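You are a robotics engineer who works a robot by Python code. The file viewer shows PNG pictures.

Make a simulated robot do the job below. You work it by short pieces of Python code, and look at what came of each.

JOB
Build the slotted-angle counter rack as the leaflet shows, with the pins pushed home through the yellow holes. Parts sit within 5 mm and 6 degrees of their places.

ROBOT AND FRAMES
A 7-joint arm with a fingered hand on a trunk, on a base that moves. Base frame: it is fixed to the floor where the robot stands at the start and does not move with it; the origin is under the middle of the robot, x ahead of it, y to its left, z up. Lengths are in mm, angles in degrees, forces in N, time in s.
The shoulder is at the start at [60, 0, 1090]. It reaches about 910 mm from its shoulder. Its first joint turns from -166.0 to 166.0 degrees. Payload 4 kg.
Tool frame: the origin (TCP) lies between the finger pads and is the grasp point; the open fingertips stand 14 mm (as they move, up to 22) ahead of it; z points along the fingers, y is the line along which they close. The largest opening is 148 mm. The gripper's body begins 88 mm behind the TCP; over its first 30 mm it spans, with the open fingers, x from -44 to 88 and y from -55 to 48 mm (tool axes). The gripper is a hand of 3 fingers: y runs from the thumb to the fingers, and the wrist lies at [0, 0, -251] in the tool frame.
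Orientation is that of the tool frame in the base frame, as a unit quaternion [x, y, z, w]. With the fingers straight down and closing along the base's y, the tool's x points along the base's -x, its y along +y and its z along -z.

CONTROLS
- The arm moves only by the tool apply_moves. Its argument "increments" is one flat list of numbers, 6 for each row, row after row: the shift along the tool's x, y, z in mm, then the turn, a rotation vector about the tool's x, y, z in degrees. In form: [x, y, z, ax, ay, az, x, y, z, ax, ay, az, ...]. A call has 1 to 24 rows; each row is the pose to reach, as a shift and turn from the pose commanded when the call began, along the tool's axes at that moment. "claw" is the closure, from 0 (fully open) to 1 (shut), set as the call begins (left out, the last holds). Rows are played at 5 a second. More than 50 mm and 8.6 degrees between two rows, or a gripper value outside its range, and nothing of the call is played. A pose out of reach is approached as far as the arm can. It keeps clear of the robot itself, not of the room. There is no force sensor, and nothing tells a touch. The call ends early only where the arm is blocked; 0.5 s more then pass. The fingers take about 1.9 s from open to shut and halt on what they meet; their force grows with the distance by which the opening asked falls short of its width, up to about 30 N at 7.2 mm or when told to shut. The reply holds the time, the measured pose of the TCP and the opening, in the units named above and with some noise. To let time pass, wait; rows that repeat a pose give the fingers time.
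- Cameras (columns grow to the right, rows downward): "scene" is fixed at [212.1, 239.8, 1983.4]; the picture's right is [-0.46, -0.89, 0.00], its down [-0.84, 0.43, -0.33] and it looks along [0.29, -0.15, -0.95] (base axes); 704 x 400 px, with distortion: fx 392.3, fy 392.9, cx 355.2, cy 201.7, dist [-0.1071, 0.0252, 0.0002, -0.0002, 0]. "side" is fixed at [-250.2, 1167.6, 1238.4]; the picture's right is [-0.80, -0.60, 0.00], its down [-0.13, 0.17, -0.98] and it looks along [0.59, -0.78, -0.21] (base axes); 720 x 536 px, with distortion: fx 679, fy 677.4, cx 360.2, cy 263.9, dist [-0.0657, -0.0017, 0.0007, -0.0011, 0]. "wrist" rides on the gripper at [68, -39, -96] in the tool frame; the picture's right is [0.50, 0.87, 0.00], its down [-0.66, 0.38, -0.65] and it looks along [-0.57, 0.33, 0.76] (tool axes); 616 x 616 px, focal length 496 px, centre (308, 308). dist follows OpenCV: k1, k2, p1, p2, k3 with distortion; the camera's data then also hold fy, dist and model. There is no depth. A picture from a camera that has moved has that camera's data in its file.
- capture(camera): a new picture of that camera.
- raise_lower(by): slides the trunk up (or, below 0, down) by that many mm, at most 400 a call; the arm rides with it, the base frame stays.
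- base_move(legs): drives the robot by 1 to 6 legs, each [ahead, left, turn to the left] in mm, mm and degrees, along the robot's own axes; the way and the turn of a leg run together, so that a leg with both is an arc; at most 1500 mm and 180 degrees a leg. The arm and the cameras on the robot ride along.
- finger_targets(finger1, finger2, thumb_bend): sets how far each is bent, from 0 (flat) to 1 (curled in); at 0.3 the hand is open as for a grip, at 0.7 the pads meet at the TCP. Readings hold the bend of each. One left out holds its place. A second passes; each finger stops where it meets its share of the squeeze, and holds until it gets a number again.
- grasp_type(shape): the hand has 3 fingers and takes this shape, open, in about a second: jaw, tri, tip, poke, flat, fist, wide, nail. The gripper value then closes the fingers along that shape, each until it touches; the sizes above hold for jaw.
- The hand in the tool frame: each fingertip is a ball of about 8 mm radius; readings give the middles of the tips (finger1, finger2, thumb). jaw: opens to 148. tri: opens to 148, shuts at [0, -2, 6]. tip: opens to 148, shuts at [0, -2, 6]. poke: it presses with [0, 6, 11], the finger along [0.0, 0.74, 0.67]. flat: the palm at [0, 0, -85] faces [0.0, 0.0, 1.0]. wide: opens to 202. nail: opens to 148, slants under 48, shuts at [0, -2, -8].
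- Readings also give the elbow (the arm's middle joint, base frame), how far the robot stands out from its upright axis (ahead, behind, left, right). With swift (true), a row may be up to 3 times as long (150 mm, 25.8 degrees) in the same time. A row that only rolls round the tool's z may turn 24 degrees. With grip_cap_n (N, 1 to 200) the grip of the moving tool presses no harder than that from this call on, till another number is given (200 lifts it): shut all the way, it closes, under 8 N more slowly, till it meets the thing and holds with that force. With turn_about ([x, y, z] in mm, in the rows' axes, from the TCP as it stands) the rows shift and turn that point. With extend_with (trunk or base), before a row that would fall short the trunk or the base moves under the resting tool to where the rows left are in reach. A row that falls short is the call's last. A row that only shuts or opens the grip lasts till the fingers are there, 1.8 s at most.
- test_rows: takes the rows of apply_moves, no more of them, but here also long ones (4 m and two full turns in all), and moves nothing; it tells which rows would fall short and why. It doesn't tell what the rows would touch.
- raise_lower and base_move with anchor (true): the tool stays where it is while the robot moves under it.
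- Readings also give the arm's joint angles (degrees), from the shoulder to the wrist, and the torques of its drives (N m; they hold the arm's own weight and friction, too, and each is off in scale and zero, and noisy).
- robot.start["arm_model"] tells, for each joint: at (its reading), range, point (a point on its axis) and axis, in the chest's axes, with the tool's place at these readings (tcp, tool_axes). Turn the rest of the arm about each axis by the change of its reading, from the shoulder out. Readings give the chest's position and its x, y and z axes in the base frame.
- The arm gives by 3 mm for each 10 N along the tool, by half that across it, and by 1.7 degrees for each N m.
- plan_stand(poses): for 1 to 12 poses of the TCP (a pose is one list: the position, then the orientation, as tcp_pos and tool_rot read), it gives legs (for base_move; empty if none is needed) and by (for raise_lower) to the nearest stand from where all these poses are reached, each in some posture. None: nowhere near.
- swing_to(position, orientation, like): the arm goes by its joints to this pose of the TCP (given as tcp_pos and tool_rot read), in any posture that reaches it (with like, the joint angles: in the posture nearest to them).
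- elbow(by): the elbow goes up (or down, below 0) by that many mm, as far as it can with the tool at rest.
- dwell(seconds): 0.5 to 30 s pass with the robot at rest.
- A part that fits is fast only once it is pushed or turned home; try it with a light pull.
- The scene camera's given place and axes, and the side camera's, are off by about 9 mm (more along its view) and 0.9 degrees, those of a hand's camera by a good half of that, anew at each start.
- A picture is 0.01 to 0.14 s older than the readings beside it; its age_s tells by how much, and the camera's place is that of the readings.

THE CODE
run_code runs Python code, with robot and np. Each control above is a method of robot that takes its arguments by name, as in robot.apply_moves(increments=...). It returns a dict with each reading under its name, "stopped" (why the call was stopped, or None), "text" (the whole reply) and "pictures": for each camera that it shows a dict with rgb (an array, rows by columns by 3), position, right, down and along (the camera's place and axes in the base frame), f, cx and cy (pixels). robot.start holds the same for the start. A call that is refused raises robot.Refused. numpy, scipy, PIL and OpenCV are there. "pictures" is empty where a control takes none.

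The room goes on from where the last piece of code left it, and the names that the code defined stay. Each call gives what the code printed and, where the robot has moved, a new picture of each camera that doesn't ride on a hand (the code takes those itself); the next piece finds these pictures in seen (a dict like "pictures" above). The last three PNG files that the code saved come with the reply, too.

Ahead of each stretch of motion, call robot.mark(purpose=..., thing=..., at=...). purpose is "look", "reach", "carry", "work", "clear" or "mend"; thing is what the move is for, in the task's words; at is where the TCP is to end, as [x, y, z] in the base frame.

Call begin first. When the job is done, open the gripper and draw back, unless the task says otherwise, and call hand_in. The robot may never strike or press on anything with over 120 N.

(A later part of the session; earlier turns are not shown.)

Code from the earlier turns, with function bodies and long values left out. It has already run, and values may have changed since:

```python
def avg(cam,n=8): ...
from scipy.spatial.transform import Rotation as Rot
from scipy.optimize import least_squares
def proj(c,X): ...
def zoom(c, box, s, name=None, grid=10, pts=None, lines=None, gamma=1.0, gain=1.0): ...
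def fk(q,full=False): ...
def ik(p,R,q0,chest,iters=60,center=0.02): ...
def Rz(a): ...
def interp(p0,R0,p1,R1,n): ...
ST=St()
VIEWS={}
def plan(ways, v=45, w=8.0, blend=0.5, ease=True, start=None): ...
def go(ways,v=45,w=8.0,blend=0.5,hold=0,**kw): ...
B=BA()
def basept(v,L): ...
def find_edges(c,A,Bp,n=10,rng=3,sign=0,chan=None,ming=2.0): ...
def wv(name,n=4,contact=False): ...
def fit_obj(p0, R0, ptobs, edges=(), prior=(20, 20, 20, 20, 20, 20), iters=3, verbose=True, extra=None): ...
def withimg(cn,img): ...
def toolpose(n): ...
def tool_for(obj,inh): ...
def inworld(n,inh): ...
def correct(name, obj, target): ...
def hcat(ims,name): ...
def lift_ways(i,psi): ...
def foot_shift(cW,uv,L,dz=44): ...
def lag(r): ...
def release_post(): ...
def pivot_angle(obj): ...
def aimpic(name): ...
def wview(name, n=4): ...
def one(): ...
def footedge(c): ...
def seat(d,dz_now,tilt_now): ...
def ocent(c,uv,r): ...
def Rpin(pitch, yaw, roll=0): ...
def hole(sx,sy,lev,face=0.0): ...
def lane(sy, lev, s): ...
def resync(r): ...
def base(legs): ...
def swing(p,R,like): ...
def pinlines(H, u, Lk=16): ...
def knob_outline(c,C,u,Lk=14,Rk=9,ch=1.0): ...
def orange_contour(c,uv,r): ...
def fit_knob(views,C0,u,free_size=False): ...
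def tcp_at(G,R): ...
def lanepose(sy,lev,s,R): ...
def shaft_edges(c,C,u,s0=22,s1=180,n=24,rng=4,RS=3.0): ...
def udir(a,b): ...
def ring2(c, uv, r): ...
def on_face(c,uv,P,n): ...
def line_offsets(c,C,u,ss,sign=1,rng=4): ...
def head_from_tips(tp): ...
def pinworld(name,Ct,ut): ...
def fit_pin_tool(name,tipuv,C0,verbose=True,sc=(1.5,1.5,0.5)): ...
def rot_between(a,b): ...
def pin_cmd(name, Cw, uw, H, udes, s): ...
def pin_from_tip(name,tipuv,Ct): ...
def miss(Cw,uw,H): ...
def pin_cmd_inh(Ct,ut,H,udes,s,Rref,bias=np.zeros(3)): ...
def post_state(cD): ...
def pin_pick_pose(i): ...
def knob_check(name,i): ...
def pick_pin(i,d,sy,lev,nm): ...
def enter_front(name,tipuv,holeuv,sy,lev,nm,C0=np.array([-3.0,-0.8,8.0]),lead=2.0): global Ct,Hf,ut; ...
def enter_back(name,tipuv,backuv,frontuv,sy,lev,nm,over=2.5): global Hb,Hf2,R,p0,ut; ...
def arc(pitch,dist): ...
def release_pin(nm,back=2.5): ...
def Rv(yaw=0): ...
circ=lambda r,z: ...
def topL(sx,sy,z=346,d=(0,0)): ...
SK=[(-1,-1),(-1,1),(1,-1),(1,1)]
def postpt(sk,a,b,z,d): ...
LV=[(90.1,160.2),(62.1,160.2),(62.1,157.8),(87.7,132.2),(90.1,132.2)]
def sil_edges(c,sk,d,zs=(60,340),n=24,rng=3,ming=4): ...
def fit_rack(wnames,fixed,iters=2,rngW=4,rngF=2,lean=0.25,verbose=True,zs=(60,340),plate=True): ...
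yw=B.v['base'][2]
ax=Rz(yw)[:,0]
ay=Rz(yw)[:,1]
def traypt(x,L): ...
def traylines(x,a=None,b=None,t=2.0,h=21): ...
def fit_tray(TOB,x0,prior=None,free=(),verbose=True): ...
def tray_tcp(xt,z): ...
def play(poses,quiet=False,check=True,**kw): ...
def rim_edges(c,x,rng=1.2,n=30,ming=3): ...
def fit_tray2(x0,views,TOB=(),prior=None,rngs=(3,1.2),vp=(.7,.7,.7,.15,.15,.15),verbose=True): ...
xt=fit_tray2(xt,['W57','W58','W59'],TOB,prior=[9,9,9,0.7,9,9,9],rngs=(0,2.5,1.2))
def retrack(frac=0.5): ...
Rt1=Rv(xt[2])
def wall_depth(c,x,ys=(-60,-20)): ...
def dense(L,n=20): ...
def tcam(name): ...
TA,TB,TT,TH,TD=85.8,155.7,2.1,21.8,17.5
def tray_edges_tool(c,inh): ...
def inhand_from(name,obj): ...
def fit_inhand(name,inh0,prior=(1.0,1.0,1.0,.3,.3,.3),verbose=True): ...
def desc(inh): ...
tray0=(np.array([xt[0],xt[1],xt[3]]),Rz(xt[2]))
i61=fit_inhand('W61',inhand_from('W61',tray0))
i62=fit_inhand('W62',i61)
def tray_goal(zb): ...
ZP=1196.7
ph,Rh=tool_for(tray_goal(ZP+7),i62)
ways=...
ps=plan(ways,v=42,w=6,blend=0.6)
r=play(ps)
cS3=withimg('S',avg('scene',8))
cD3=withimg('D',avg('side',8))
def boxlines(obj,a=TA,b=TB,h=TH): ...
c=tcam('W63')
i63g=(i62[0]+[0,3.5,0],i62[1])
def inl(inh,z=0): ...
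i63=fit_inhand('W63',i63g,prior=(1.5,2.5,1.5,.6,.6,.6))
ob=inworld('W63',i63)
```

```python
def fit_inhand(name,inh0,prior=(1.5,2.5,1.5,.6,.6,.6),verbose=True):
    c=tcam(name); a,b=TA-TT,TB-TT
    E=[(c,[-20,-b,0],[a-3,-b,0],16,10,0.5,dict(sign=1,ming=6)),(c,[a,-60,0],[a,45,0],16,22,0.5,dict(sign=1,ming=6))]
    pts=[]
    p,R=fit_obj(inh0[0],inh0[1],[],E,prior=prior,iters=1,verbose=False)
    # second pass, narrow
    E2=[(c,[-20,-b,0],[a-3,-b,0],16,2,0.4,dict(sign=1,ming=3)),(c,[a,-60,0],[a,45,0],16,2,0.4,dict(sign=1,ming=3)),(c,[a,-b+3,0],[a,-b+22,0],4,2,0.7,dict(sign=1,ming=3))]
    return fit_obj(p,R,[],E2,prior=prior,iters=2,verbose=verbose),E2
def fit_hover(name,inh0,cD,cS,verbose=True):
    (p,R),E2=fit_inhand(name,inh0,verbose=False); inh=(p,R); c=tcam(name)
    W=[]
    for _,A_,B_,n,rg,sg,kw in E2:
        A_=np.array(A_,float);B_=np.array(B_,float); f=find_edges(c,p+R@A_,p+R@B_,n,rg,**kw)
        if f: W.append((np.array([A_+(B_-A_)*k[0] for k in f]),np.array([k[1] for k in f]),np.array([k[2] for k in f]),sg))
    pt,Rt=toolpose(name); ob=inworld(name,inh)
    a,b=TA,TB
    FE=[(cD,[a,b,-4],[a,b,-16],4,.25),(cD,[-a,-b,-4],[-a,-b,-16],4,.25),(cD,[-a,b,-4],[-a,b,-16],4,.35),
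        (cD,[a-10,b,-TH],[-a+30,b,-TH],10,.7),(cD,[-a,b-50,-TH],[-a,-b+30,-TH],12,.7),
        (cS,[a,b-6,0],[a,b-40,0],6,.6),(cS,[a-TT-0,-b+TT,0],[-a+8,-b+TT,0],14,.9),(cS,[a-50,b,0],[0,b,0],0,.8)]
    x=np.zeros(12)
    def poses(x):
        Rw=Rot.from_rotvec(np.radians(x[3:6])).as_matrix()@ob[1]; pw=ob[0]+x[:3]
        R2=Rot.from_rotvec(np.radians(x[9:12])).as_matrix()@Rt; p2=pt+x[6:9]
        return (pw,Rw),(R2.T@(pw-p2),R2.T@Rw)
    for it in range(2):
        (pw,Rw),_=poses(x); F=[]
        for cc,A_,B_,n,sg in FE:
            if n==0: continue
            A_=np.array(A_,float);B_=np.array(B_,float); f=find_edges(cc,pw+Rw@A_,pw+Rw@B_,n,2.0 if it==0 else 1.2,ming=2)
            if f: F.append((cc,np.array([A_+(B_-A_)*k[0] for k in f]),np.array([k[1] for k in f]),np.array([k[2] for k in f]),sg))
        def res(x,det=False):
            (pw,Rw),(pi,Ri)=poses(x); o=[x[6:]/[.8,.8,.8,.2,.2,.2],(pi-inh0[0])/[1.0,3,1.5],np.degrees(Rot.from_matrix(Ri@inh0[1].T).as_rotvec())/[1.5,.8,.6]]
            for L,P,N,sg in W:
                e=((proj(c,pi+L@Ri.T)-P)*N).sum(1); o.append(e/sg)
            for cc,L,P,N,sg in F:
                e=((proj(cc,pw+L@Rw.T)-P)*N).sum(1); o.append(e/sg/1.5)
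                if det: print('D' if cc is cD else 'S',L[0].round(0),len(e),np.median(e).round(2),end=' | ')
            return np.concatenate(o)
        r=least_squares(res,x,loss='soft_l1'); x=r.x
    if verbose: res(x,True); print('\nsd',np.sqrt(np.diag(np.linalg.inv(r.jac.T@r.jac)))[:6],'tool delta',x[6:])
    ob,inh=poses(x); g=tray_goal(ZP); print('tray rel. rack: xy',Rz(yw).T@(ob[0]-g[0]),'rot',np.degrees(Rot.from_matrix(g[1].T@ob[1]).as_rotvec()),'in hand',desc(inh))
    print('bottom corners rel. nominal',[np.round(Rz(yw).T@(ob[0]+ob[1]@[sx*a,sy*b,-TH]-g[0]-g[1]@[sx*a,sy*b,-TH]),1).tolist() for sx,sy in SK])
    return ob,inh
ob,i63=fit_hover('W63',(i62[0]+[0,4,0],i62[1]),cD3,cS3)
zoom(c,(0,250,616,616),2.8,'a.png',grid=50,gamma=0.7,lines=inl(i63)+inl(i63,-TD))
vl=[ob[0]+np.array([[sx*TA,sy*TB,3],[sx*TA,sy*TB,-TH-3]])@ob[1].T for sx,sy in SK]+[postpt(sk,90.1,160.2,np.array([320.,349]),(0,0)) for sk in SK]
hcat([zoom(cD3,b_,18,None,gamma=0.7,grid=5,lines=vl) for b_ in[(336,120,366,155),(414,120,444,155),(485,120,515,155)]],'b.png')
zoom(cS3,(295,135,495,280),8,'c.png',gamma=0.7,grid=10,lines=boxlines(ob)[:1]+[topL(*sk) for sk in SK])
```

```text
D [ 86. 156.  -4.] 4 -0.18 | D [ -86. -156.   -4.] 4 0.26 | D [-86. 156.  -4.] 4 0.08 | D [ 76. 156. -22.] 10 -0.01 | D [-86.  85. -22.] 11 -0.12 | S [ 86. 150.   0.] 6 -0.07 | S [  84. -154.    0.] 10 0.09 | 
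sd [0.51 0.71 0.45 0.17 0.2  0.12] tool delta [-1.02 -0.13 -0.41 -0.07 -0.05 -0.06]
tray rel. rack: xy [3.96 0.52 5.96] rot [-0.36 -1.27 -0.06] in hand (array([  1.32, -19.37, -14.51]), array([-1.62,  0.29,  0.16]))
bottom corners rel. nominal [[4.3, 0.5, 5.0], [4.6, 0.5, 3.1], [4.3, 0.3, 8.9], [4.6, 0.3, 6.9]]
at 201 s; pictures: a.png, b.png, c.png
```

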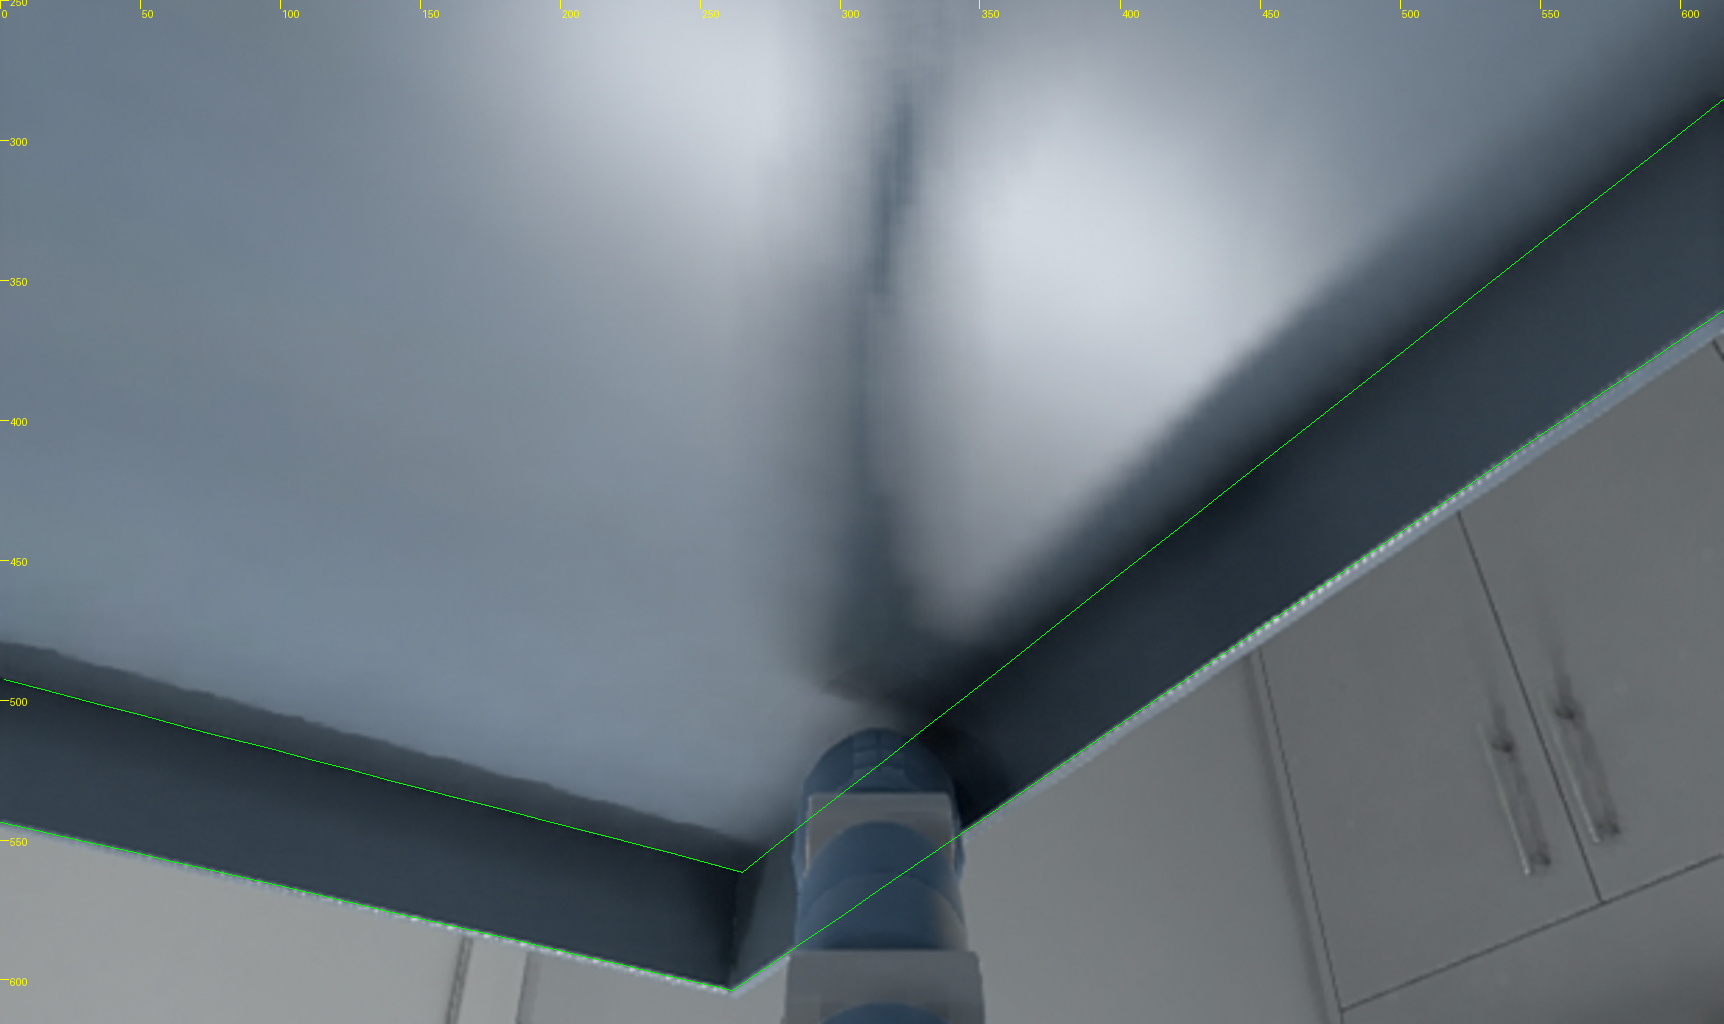

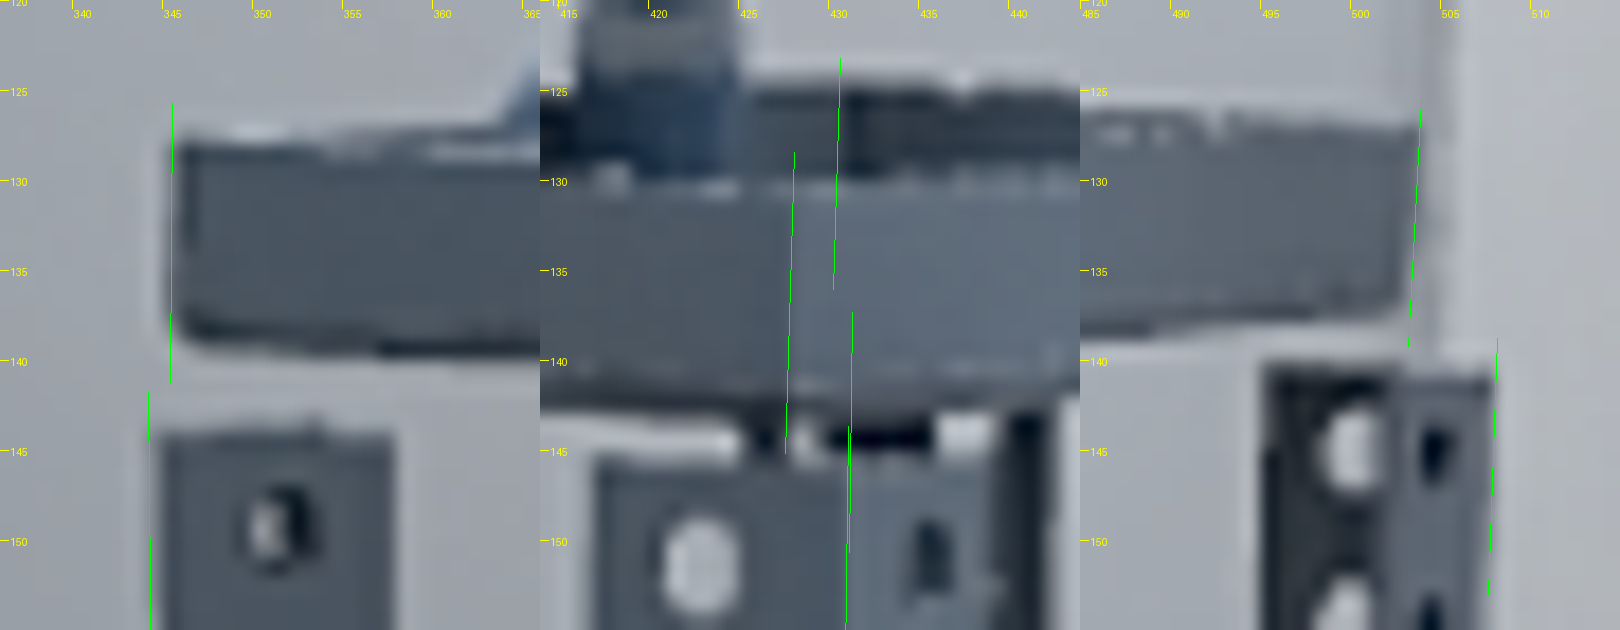

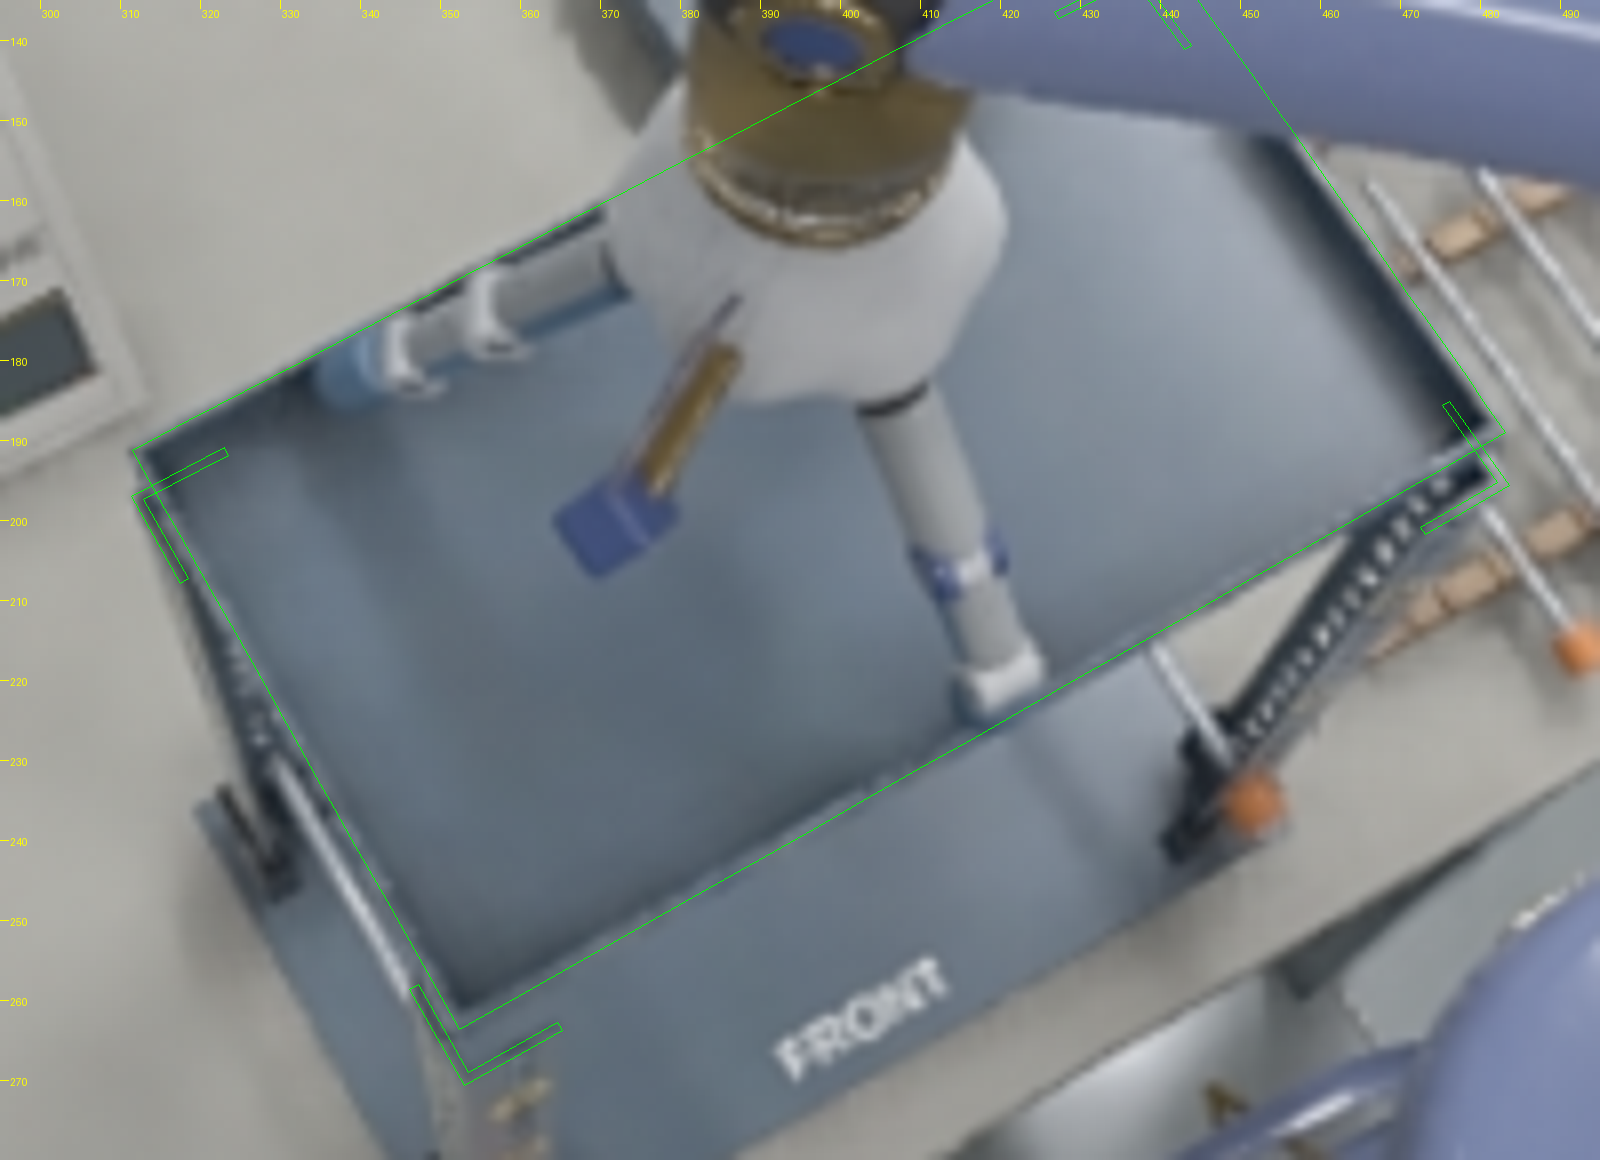

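```python
def tray_cmd(name,ob,zb,d=(0,0)):
    g=tray_goal(zb); return correct(name,ob,(g[0]+ax*d[0]+ay*d[1],g[1]))
tq0=np.array(ST.last['joint torques'])
ps=[tray_cmd('W63',ob,ZP+z) for z in(5,4,2,-1,-4,-8,-12,-14)]
r=play(ps); print(r['fingertips'],np.array(r['joint torques'])-tq0)
wv('W64',n=4); cS3=withimg('S',avg('scene',6)); cD3=withimg('D',avg('side',6))
i64,_=fit_inhand('W64',i63,verbose=False); print(desc(i63),desc(i64))
zoom(cD3,(335,110,520,180),9.5,'a.png',gamma=0.7,grid=10)
zoom(cS3,(295,135,495,280),6,'b.png',gamma=0.7,grid=10)
```

```text
t=203.2 stop=None tcp=[ 452.6   37.8 1190.4] err=[0.75 0.52 0.21] rot_err=[-0.21  0.3   0.01] w=198.8 q=[ -3.  21.  44.  84. -13.  83.  45.]
[[95.2, 54.8, -11.4], [-94.5, 54.7, -10.1], [0.5, -97.3, -9.2]] [ 0.03  0.27  0.   -0.14 -0.02  0.11 -0.01]
(array([  1.32, -19.37, -14.51]), array([-1.62,  0.29,  0.16])) (array([  1.29, -19.53, -14.54]), array([-1.63,  0.29,  0.19]))
at 203 s; pictures: scene, side, a.png, b.png
```

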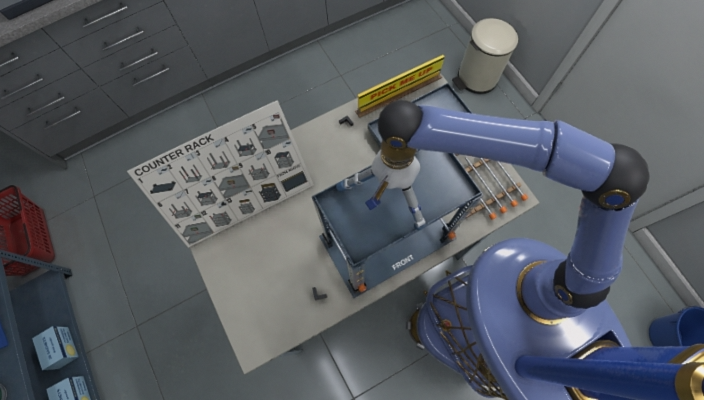

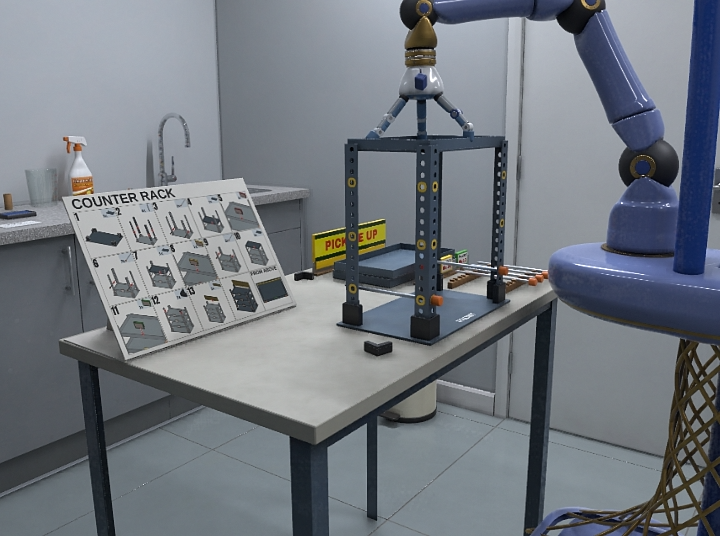

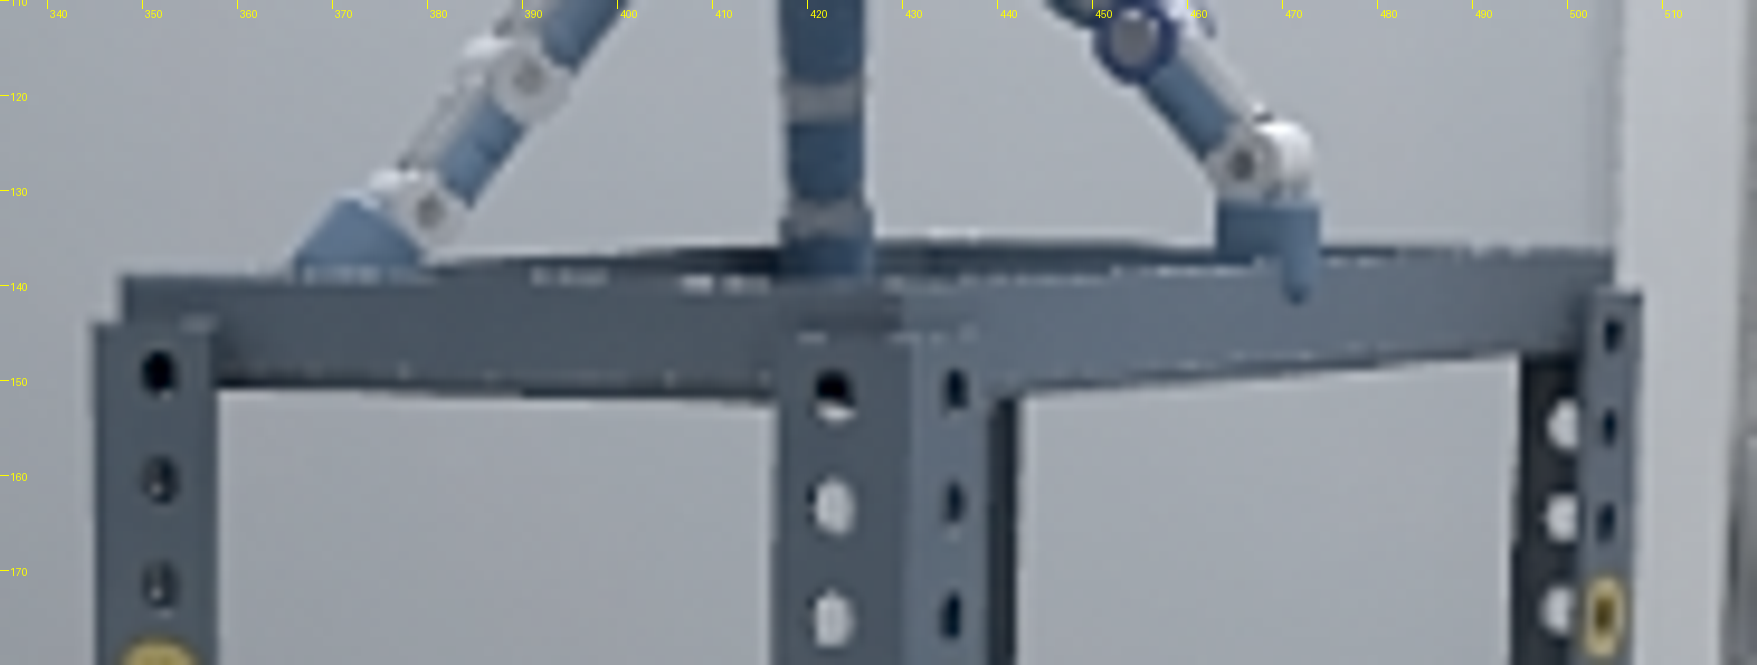

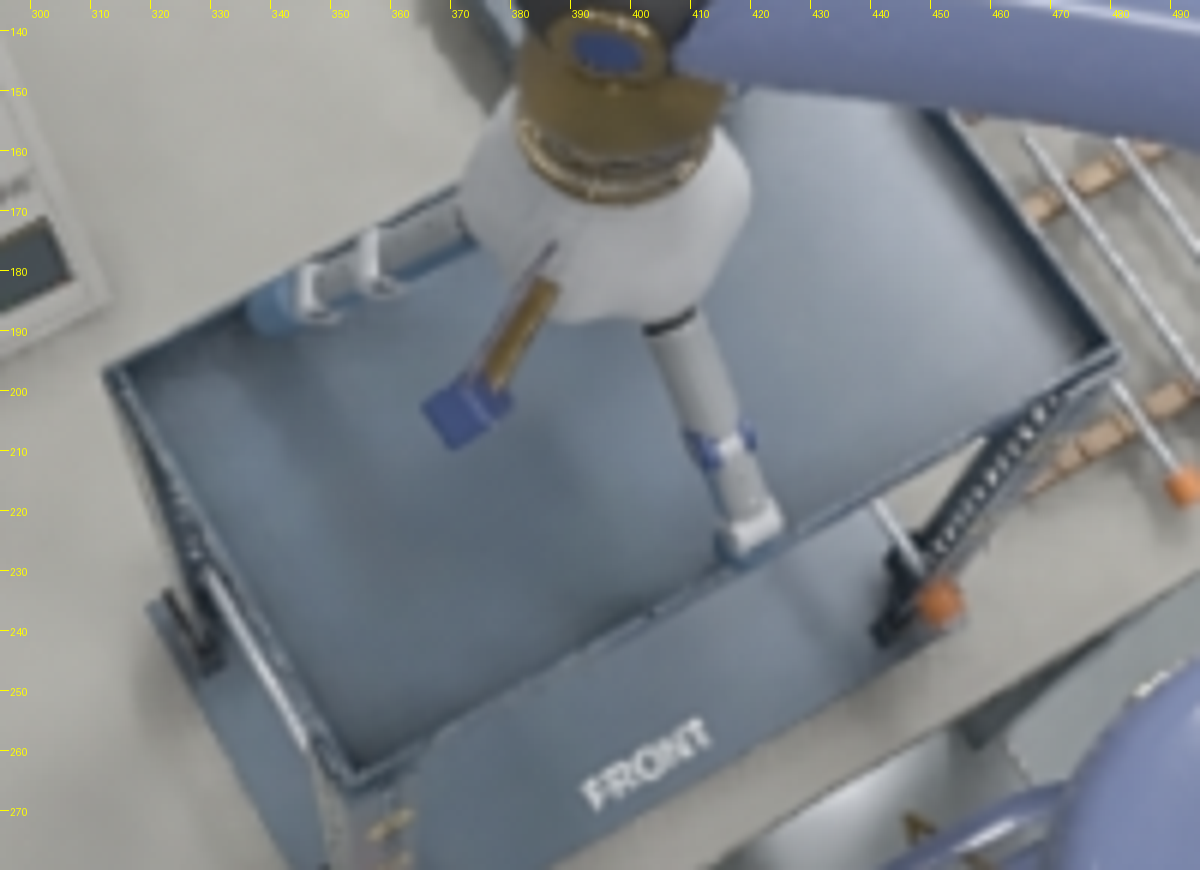

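```python
def postcloud():
    X=[]
    for sk in SK:
        for a,b in LV: X.append(postpt(sk,a,b,np.linspace(100,346,14),(0,0)))
    return np.concatenate(X)
def segd(X,A,B_):
    t=np.clip((X-A)@(B_-A)/((B_-A)@(B_-A)),0,1); return np.linalg.norm(X-A-t[:,None]*(B_-A),axis=1).min()
def armclear(ways,q=None,chest=None,n=6):
    q=np.array(ST.last['joint angles']) if q is None else q; chest=np.array(ST.last['chest position']) if chest is None else chest
    X=postcloud(); p,R=fk(q); p=p+chest
    for p1,R1 in ways:
        m=[1e9,1e9]; worst=0
        for pp,RR in interp(p,R,p1,R1,n):
            q,e,er,P=ik(pp,RR,q,chest,iters=16); worst=max(worst,e,er)
            m=[min(m[0],segd(X,P[1],P[3])),min(m[1],segd(X,P[3],P[5]))]
        p,R=np.array(p1,float),R1; print(np.round(p),'q',np.round(q),'ik',round(worst,1),'axis dist upper/fore',np.round(m),'elbow',np.round(P[3]))
    return q
ZS=928.6
wd=tray_cmd('W63',ob,ZS+8)
armclear([wd])
wm=tray_cmd('W63',ob,ZS+120)
r=go([wm],v=22); print(r['fingertips'],r['elbow'])
armclear([wd])
```

```text
[452.  37. 944.] q [-10.  37.  34. 106. -26.  46.  55.] ik 0.0 axis dist upper/fore [174. 108.] elbow [ 311. -168. 1399.]
t=205.3 stop=None tcp=[ 450.4   35.7 1056.8] err=[-1.45 -1.58  0.71] rot_err=[-0.21  0.3   0.01] w=198.8 q=[ -4.  27.  41. 100. -19.  62.  49.]
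[[95.2, 54.8, -11.4], [-93.4, 54.1, -9.7], [0.5, -97.3, -9.2]] [263.6, -190.5, 1438.9]
[452.  37. 944.] q [ -9.  37.  34. 106. -27.  46.  55.] ik 0.0 axis dist upper/fore [173. 108.] elbow [ 312. -168. 1399.]
at 205 s; pictures: scene, side
```

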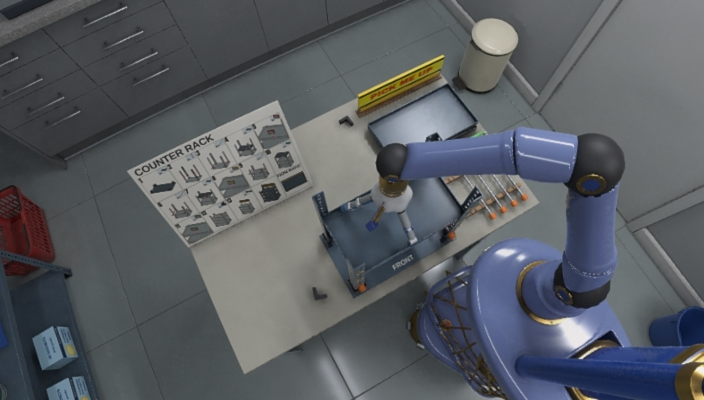

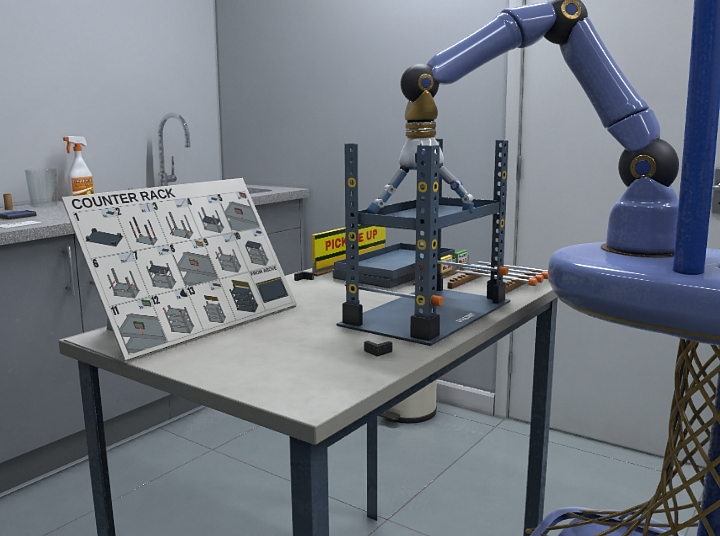

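```python
tq0=np.array(r['joint torques'])
ps=plan([tray_cmd('W63',ob,ZS+7)],v=22)+[tray_cmd('W63',ob,ZS+z) for z in(3,0.5,-1.5)]
r=play(ps); print(r['fingertips'],np.array(r['joint torques'])-tq0)
wv('W65',n=4,contact=True); i65,_=fit_inhand('W65',i63,verbose=False); print(desc(i63),desc(i65)); o=inworld('W65',i65); print('bottom z',o[0][2]-TH)
cD3=withimg('D',avg('side',6))
zoom(cD3,(335,235,520,345),8,'a.png',gamma=0.7,grid=10,pts=np.concatenate([L[::19] for L in boxlines(tray_goal(ZS))]))
```

```text
t=207.8 stop=None tcp=[449.6  36.6 935.7] err=[-2.25 -0.68  1.11] rot_err=[-0.29 -0.11 -0.07] w=198.8 q=[ -9.  38.  35. 106. -28.  46.  56.]
[[95.2, 54.8, -11.4], [-93.4, 54.1, -9.7], [0.3, -96.8, -10.0]] [-0.65 -1.95 -0.25  2.69 -0.27 -0.11  0.01]
settled after 2 captures 2.5
(array([  1.32, -19.37, -14.51]), array([-1.62,  0.29,  0.16])) (array([  0.99, -19.42, -15.77]), array([-0.51,  0.34,  0.24]))
bottom z 930.2110697117424
at 208 s; pictures: scene, side, a.png
```

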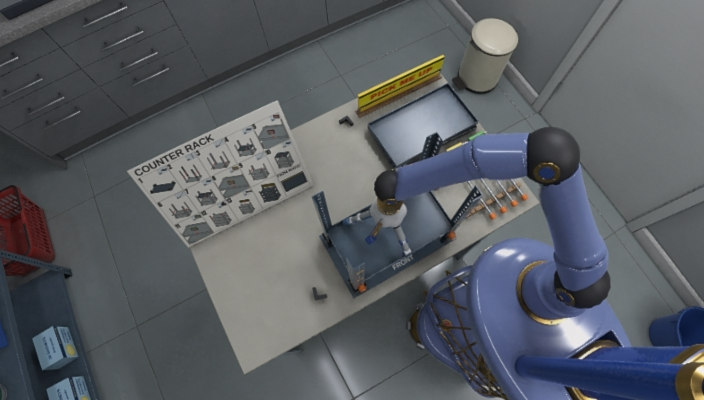

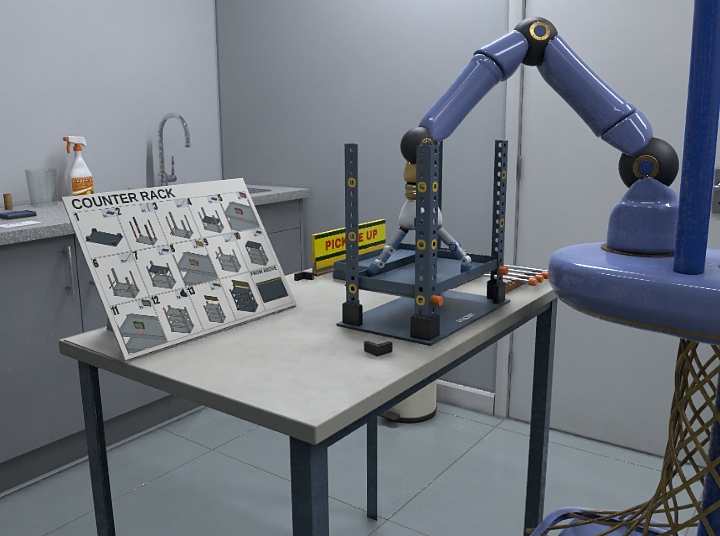

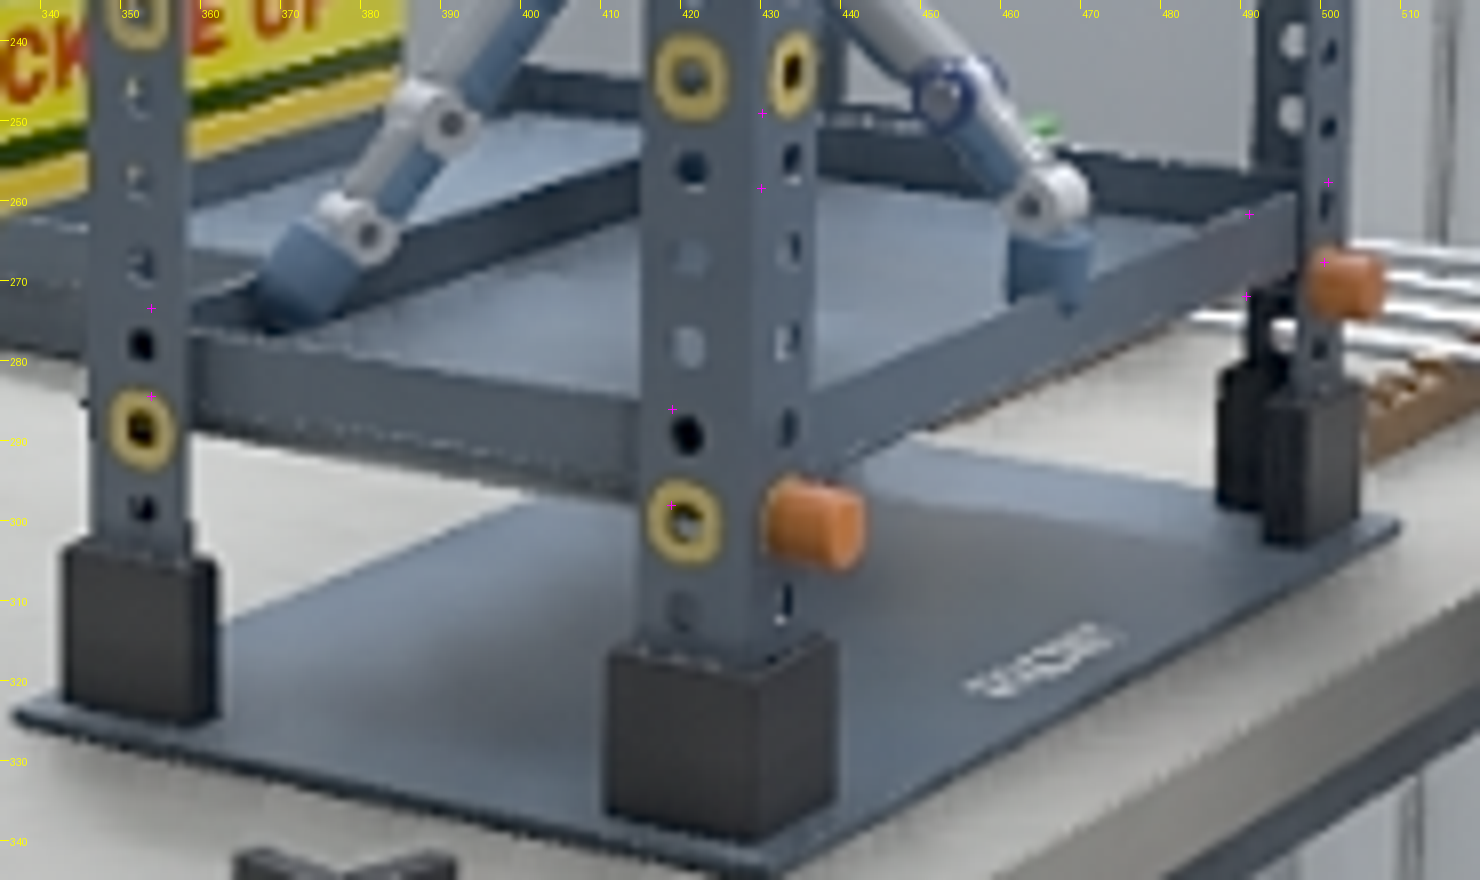

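```python
P0=np.array([570,-205,885.])
ims=[]
for n in ['W57','W14','W7','W0']:
    c=B.cam(n); u,v=proj(c,P0)[0].astype(int); ims.append(zoom(c,(u-45,v-45,u+45,v+45),10,None,grid=10,gamma=0.8)); print(n,c['position'],u,v)
hcat(ims[:2],'a.png'); hcat(ims[2:],'b.png')
for n in VIEWS:
    c=B.cam(n)
    for nm,P in(('red',P0),('yel',P0+[0,-80,0]),('grn',P0+[0,-160,0])):
        d=(P-c['position'])@c['along']; uv=proj(c,P)[0]
        if 0<d<420 and 20<uv[0]<596 and 20<uv[1]<596: print(n,nm,round(d),np.round(uv),np.round(c['position']))
```

```text
W57 [ 518.81   70.85 1354.73] 219 206
W14 [ 536.06  -86.94 1335.42] 340 80
W7 [ 531.8   -84.44 1344.93] 354 118
W0 [ 173.   -259.89 1258.79] 164 339
W9 red 415 [352. 148.] [ 521.  -84. 1303.]
W11 red 412 [343.  90.] [ 544.  -87. 1319.]
W12 red 371 [358.  90.] [ 542.  -87. 1273.]
W12 yel 394 [451. 117.] [ 542.  -87. 1273.]
W12 grn 417 [533. 141.] [ 542.  -87. 1273.]
W13 red 375 [357.  89.] [ 542.  -87. 1278.]
W13 yel 397 [449. 115.] [ 542.  -87. 1278.]
W34 yel 352 [477. 103.] [ 209. -130.  953.]
W34 grn 396 [508. 193.] [ 209. -130.  953.]
W35 yel 323 [490. 128.] [ 246. -127.  933.]
W35 grn 367 [521. 222.] [ 246. -127.  933.]
W36 yel 323 [490. 127.] [ 246. -127.  932.]
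W36 grn 367 [521. 221.] [ 246. -127.  932.]
W37 red 347 [262. 100.] [ 206. -128.  952.]
W37 yel 391 [318. 191.] [ 206. -128.  952.]
W41 red 384 [367. 149.] [209. -46. 977.]
W42 red 369 [370. 160.] [229. -46. 978.]
W42 yel 414 [410. 239.] [229. -46. 978.]
W43 red 378 [362. 158.] [217. -47. 975.]
W44 red 360 [361. 175.] [243. -45. 976.]
W44 yel 405 [404. 254.] [243. -45. 976.]
W45 red 361 [360. 176.] [243. -46. 977.]
W45 yel 406 [404. 255.] [243. -46. 977.]
W46 red 365 [361. 171.] [237. -46. 976.]
W46 yel 410 [403. 250.] [237. -46. 976.]
W47 yel 325 [453.  57.] [ 217. -168.  944.]
W47 grn 370 [489. 159.] [ 217. -168.  944.]
W58 red 395 [173.  29.] [ 618.  -74. 1329.]
W65 red 331 [273. 553.] [ 413.   97. 1029.]
W65 yel 376 [221. 591.] [ 413.   97. 1029.]
at 208 s; pictures: a.png, b.png
```

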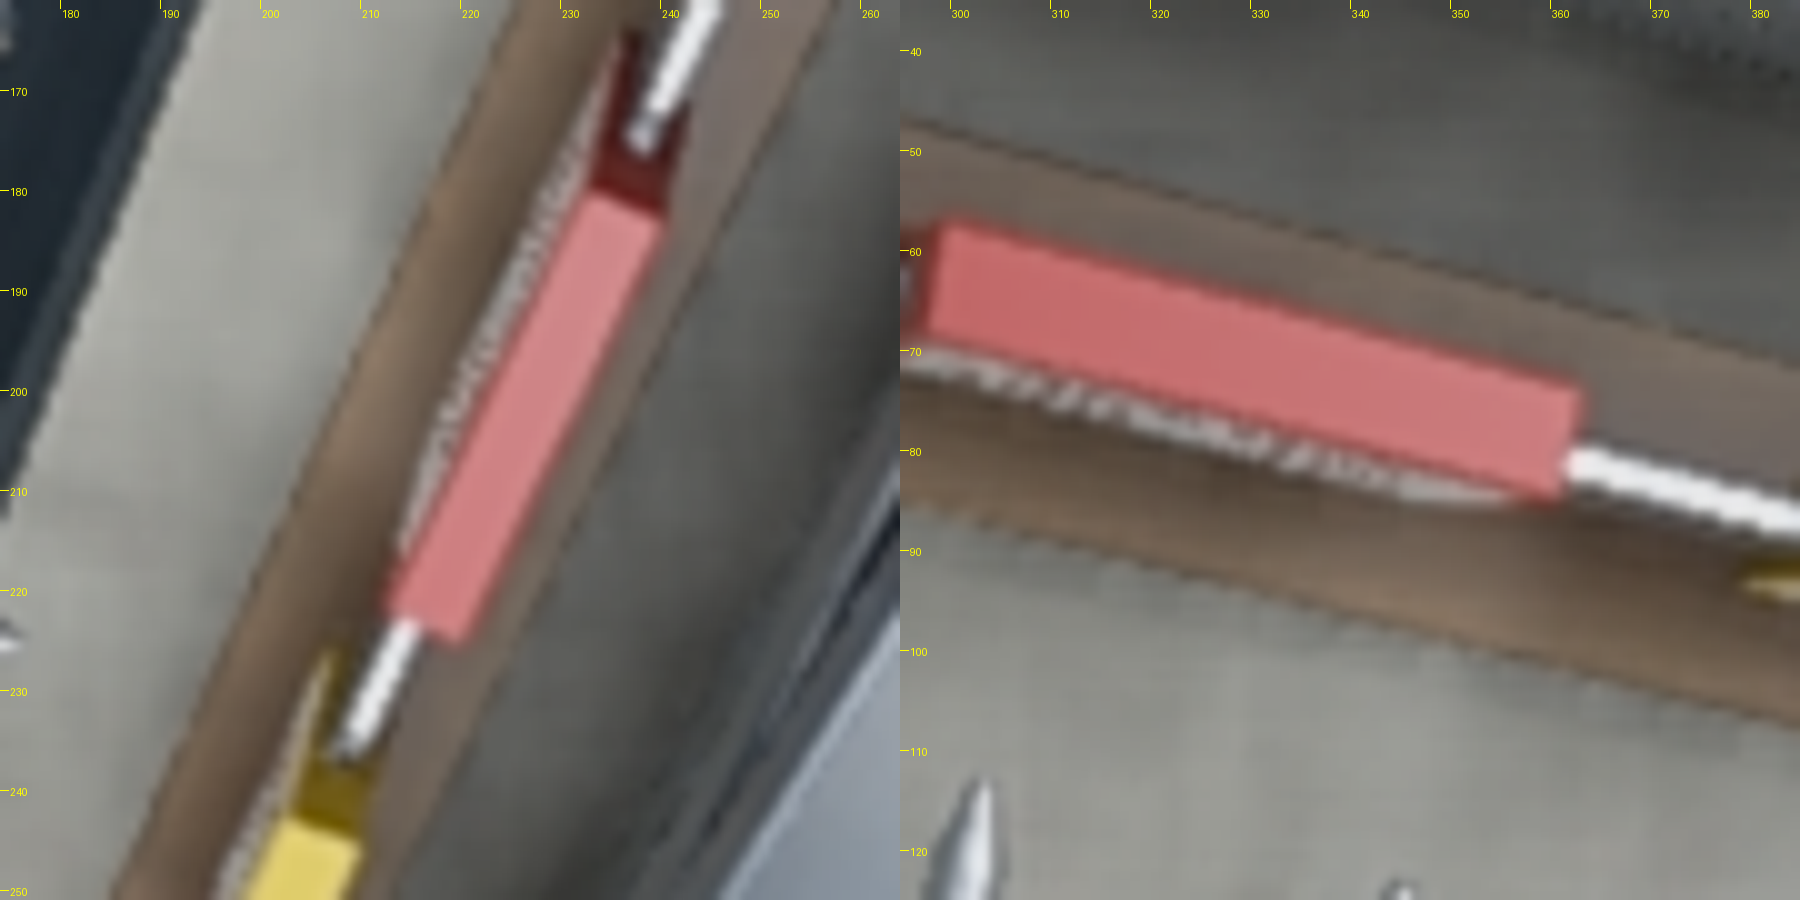

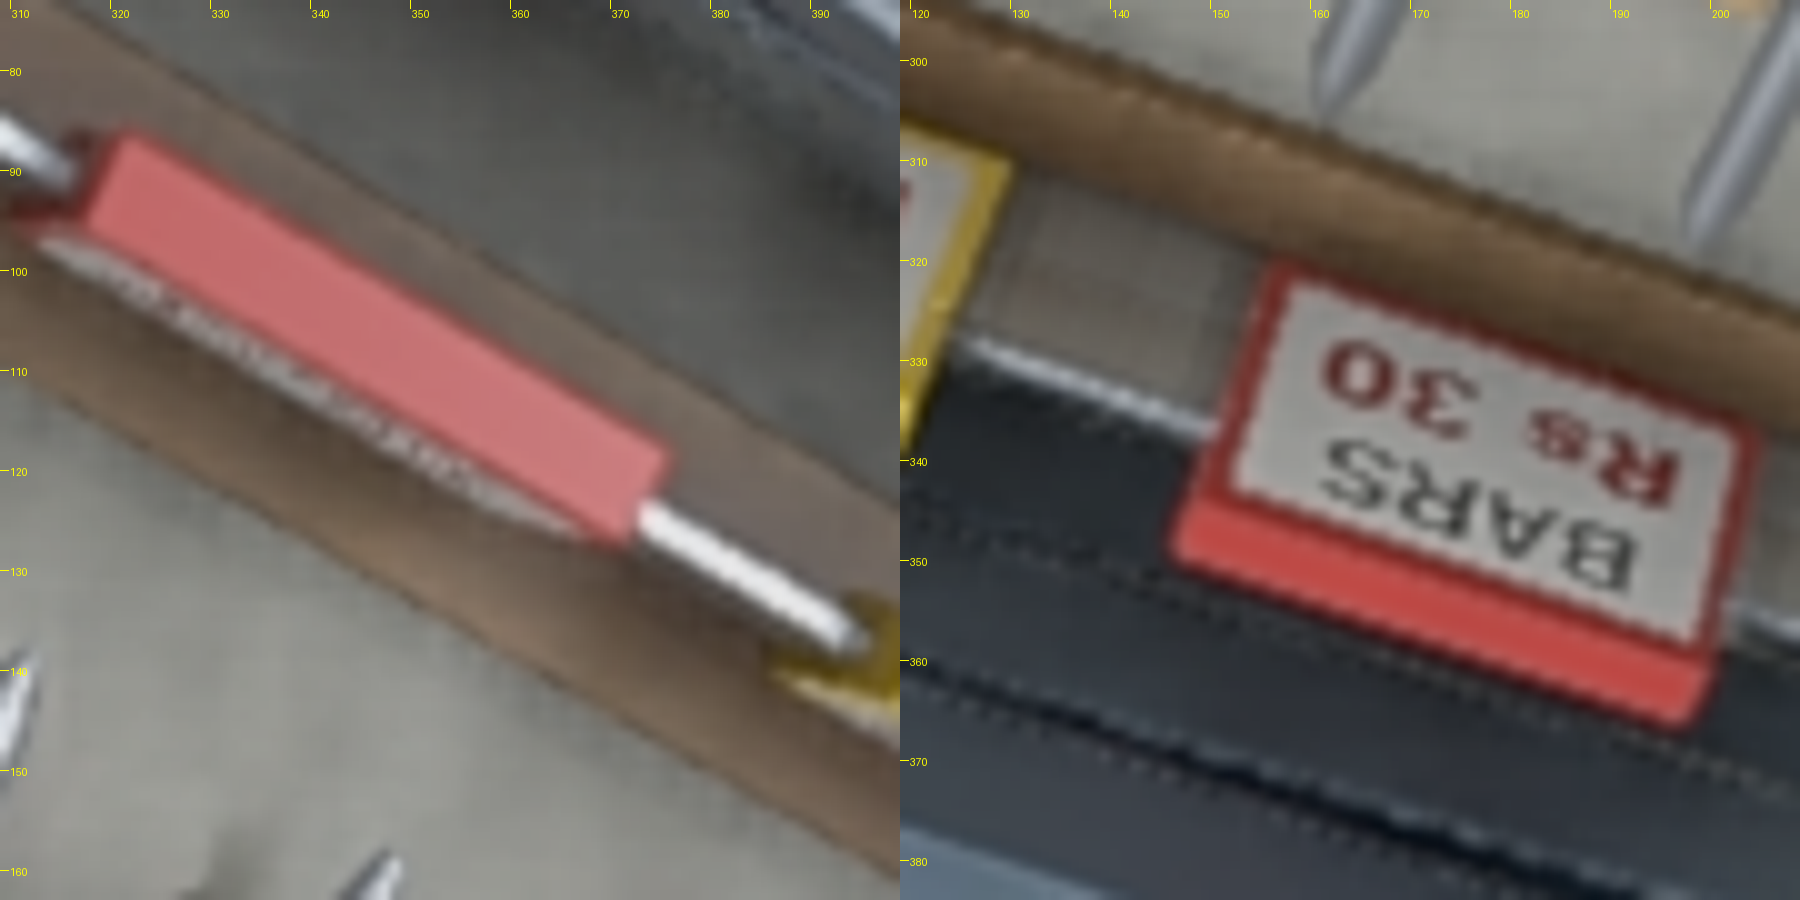

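```python
GOB=[('W57',(-1,1),(232.8,179.6)),('W57',(1,1),(240.7,182.5)),('W57',(1,-1),(220.2,225.7)),('W57',(-1,-1),(212.6,222.5)),
('W14',(-1,1),(297.7,68.0)),('W14',(1,1),(299.5,56.5)),('W14',(1,-1),(363.2,73.6)),('W14',(-1,-1),(361.2,85.2)),
('W7',(-1,1),(317.3,95.2)),('W7',(1,1),(321.7,85.5)),('W7',(1,-1),(376.3,118.0)),('W7',(-1,-1),(371.7,127.8)),
('W0',(-1,1),(200.7,360.3)),('W0',(1,1),(197.3,367.4)),('W0',(1,-1),(145.8,349.8)),('W0',(-1,-1),(149.0,343.0))]
xg=fit_tray([(n,s,0,uv) for n,s,uv in GOB],np.array([570,-195,0,892,4.3,25,0.]),prior=[99,99,99,99,99,99,.01],free=('W57','W14','W7','W0'),verbose=False)[:7]
nx=Rz(xg[2])[:,0]; ny=Rz(xg[2])[:,1]
Pf=traypt(xg,[-xg[4],0,0])[0]; Pl=traypt(xg,[0,xg[5],0])[0]
loc=lambda X:np.round(Rz(xg[2]).T@(X-[xg[0],xg[1],xg[3]]),1)
print('front bottom',loc(on_face(B.cam('W0'),(205.2,336.5),Pf,nx)),loc(on_face(B.cam('W0'),(156.2,319.0),Pf,nx)))
print('rail top',loc(on_face(B.cam('W0'),(140,333.0),Pf+nx*xg[4],nx)))
c=B.cam('W57')
for nm,uv in[('front leg tip outer',(235.8,163.5)),('front leg tip inner',(238.0,164.5)),('slot top',(238.0,176.8)),('back leg tip',(243.0,171.2)),('FL top',(232.8,179.6))]: print(nm,loc(on_face(c,uv,Pl,ny)))
ims=[]
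for n,P in [('W58',[570,-250,885]),('W58',[570,-330,885]),('W56',[570,-330,885])]:
    c=B.cam(n); u,v=proj(c,np.array(P))[0].astype(int); ims.append(zoom(c,(u-20,v-22,u+20,v+22),15,None,grid=5,gamma=0.6))
hcat(ims,'a.png')
ims=[]
for n,P in [('W35',[570,-280,880]),('W55',[570,-280,880])]:
    c=B.cam(n); u,v=proj(c,np.array(P))[0].astype(int); ims.append(zoom(c,(u-55,v-55,u+55,v+75),8,None,grid=10,gamma=0.7))
hcat(ims,'b.png')
```

```text
[ 574.45 -191.67    1.5   896.78    4.41   28.     -0.     -0.15   -0.12   -0.     -0.01    0.04   -0.08    0.13    0.65    0.03    0.17   -0.04    0.04   -0.09   -0.17
    0.09   -0.06    0.02    0.04    0.11   -0.28   -0.11   -0.06    0.02   -0.09] sd [0.76 0.83 0.22 1.79 0.1  0.15 0.01]
front bottom [ -4.4  28.4 -36.5] [ -4.4 -28.1 -36.6]
rail top [ -0.  -38.9 -13.5]
front leg tip outer [ -6.4  28.  -35.7]
front leg tip inner [ -3.9  28.  -35.8]
slot top [ -1.   28.  -10.2]
back leg tip [  2.8  28.  -26.7]
FL top [-5.4 28.   0.2]
at 208 s; pictures: a.png, b.png
```

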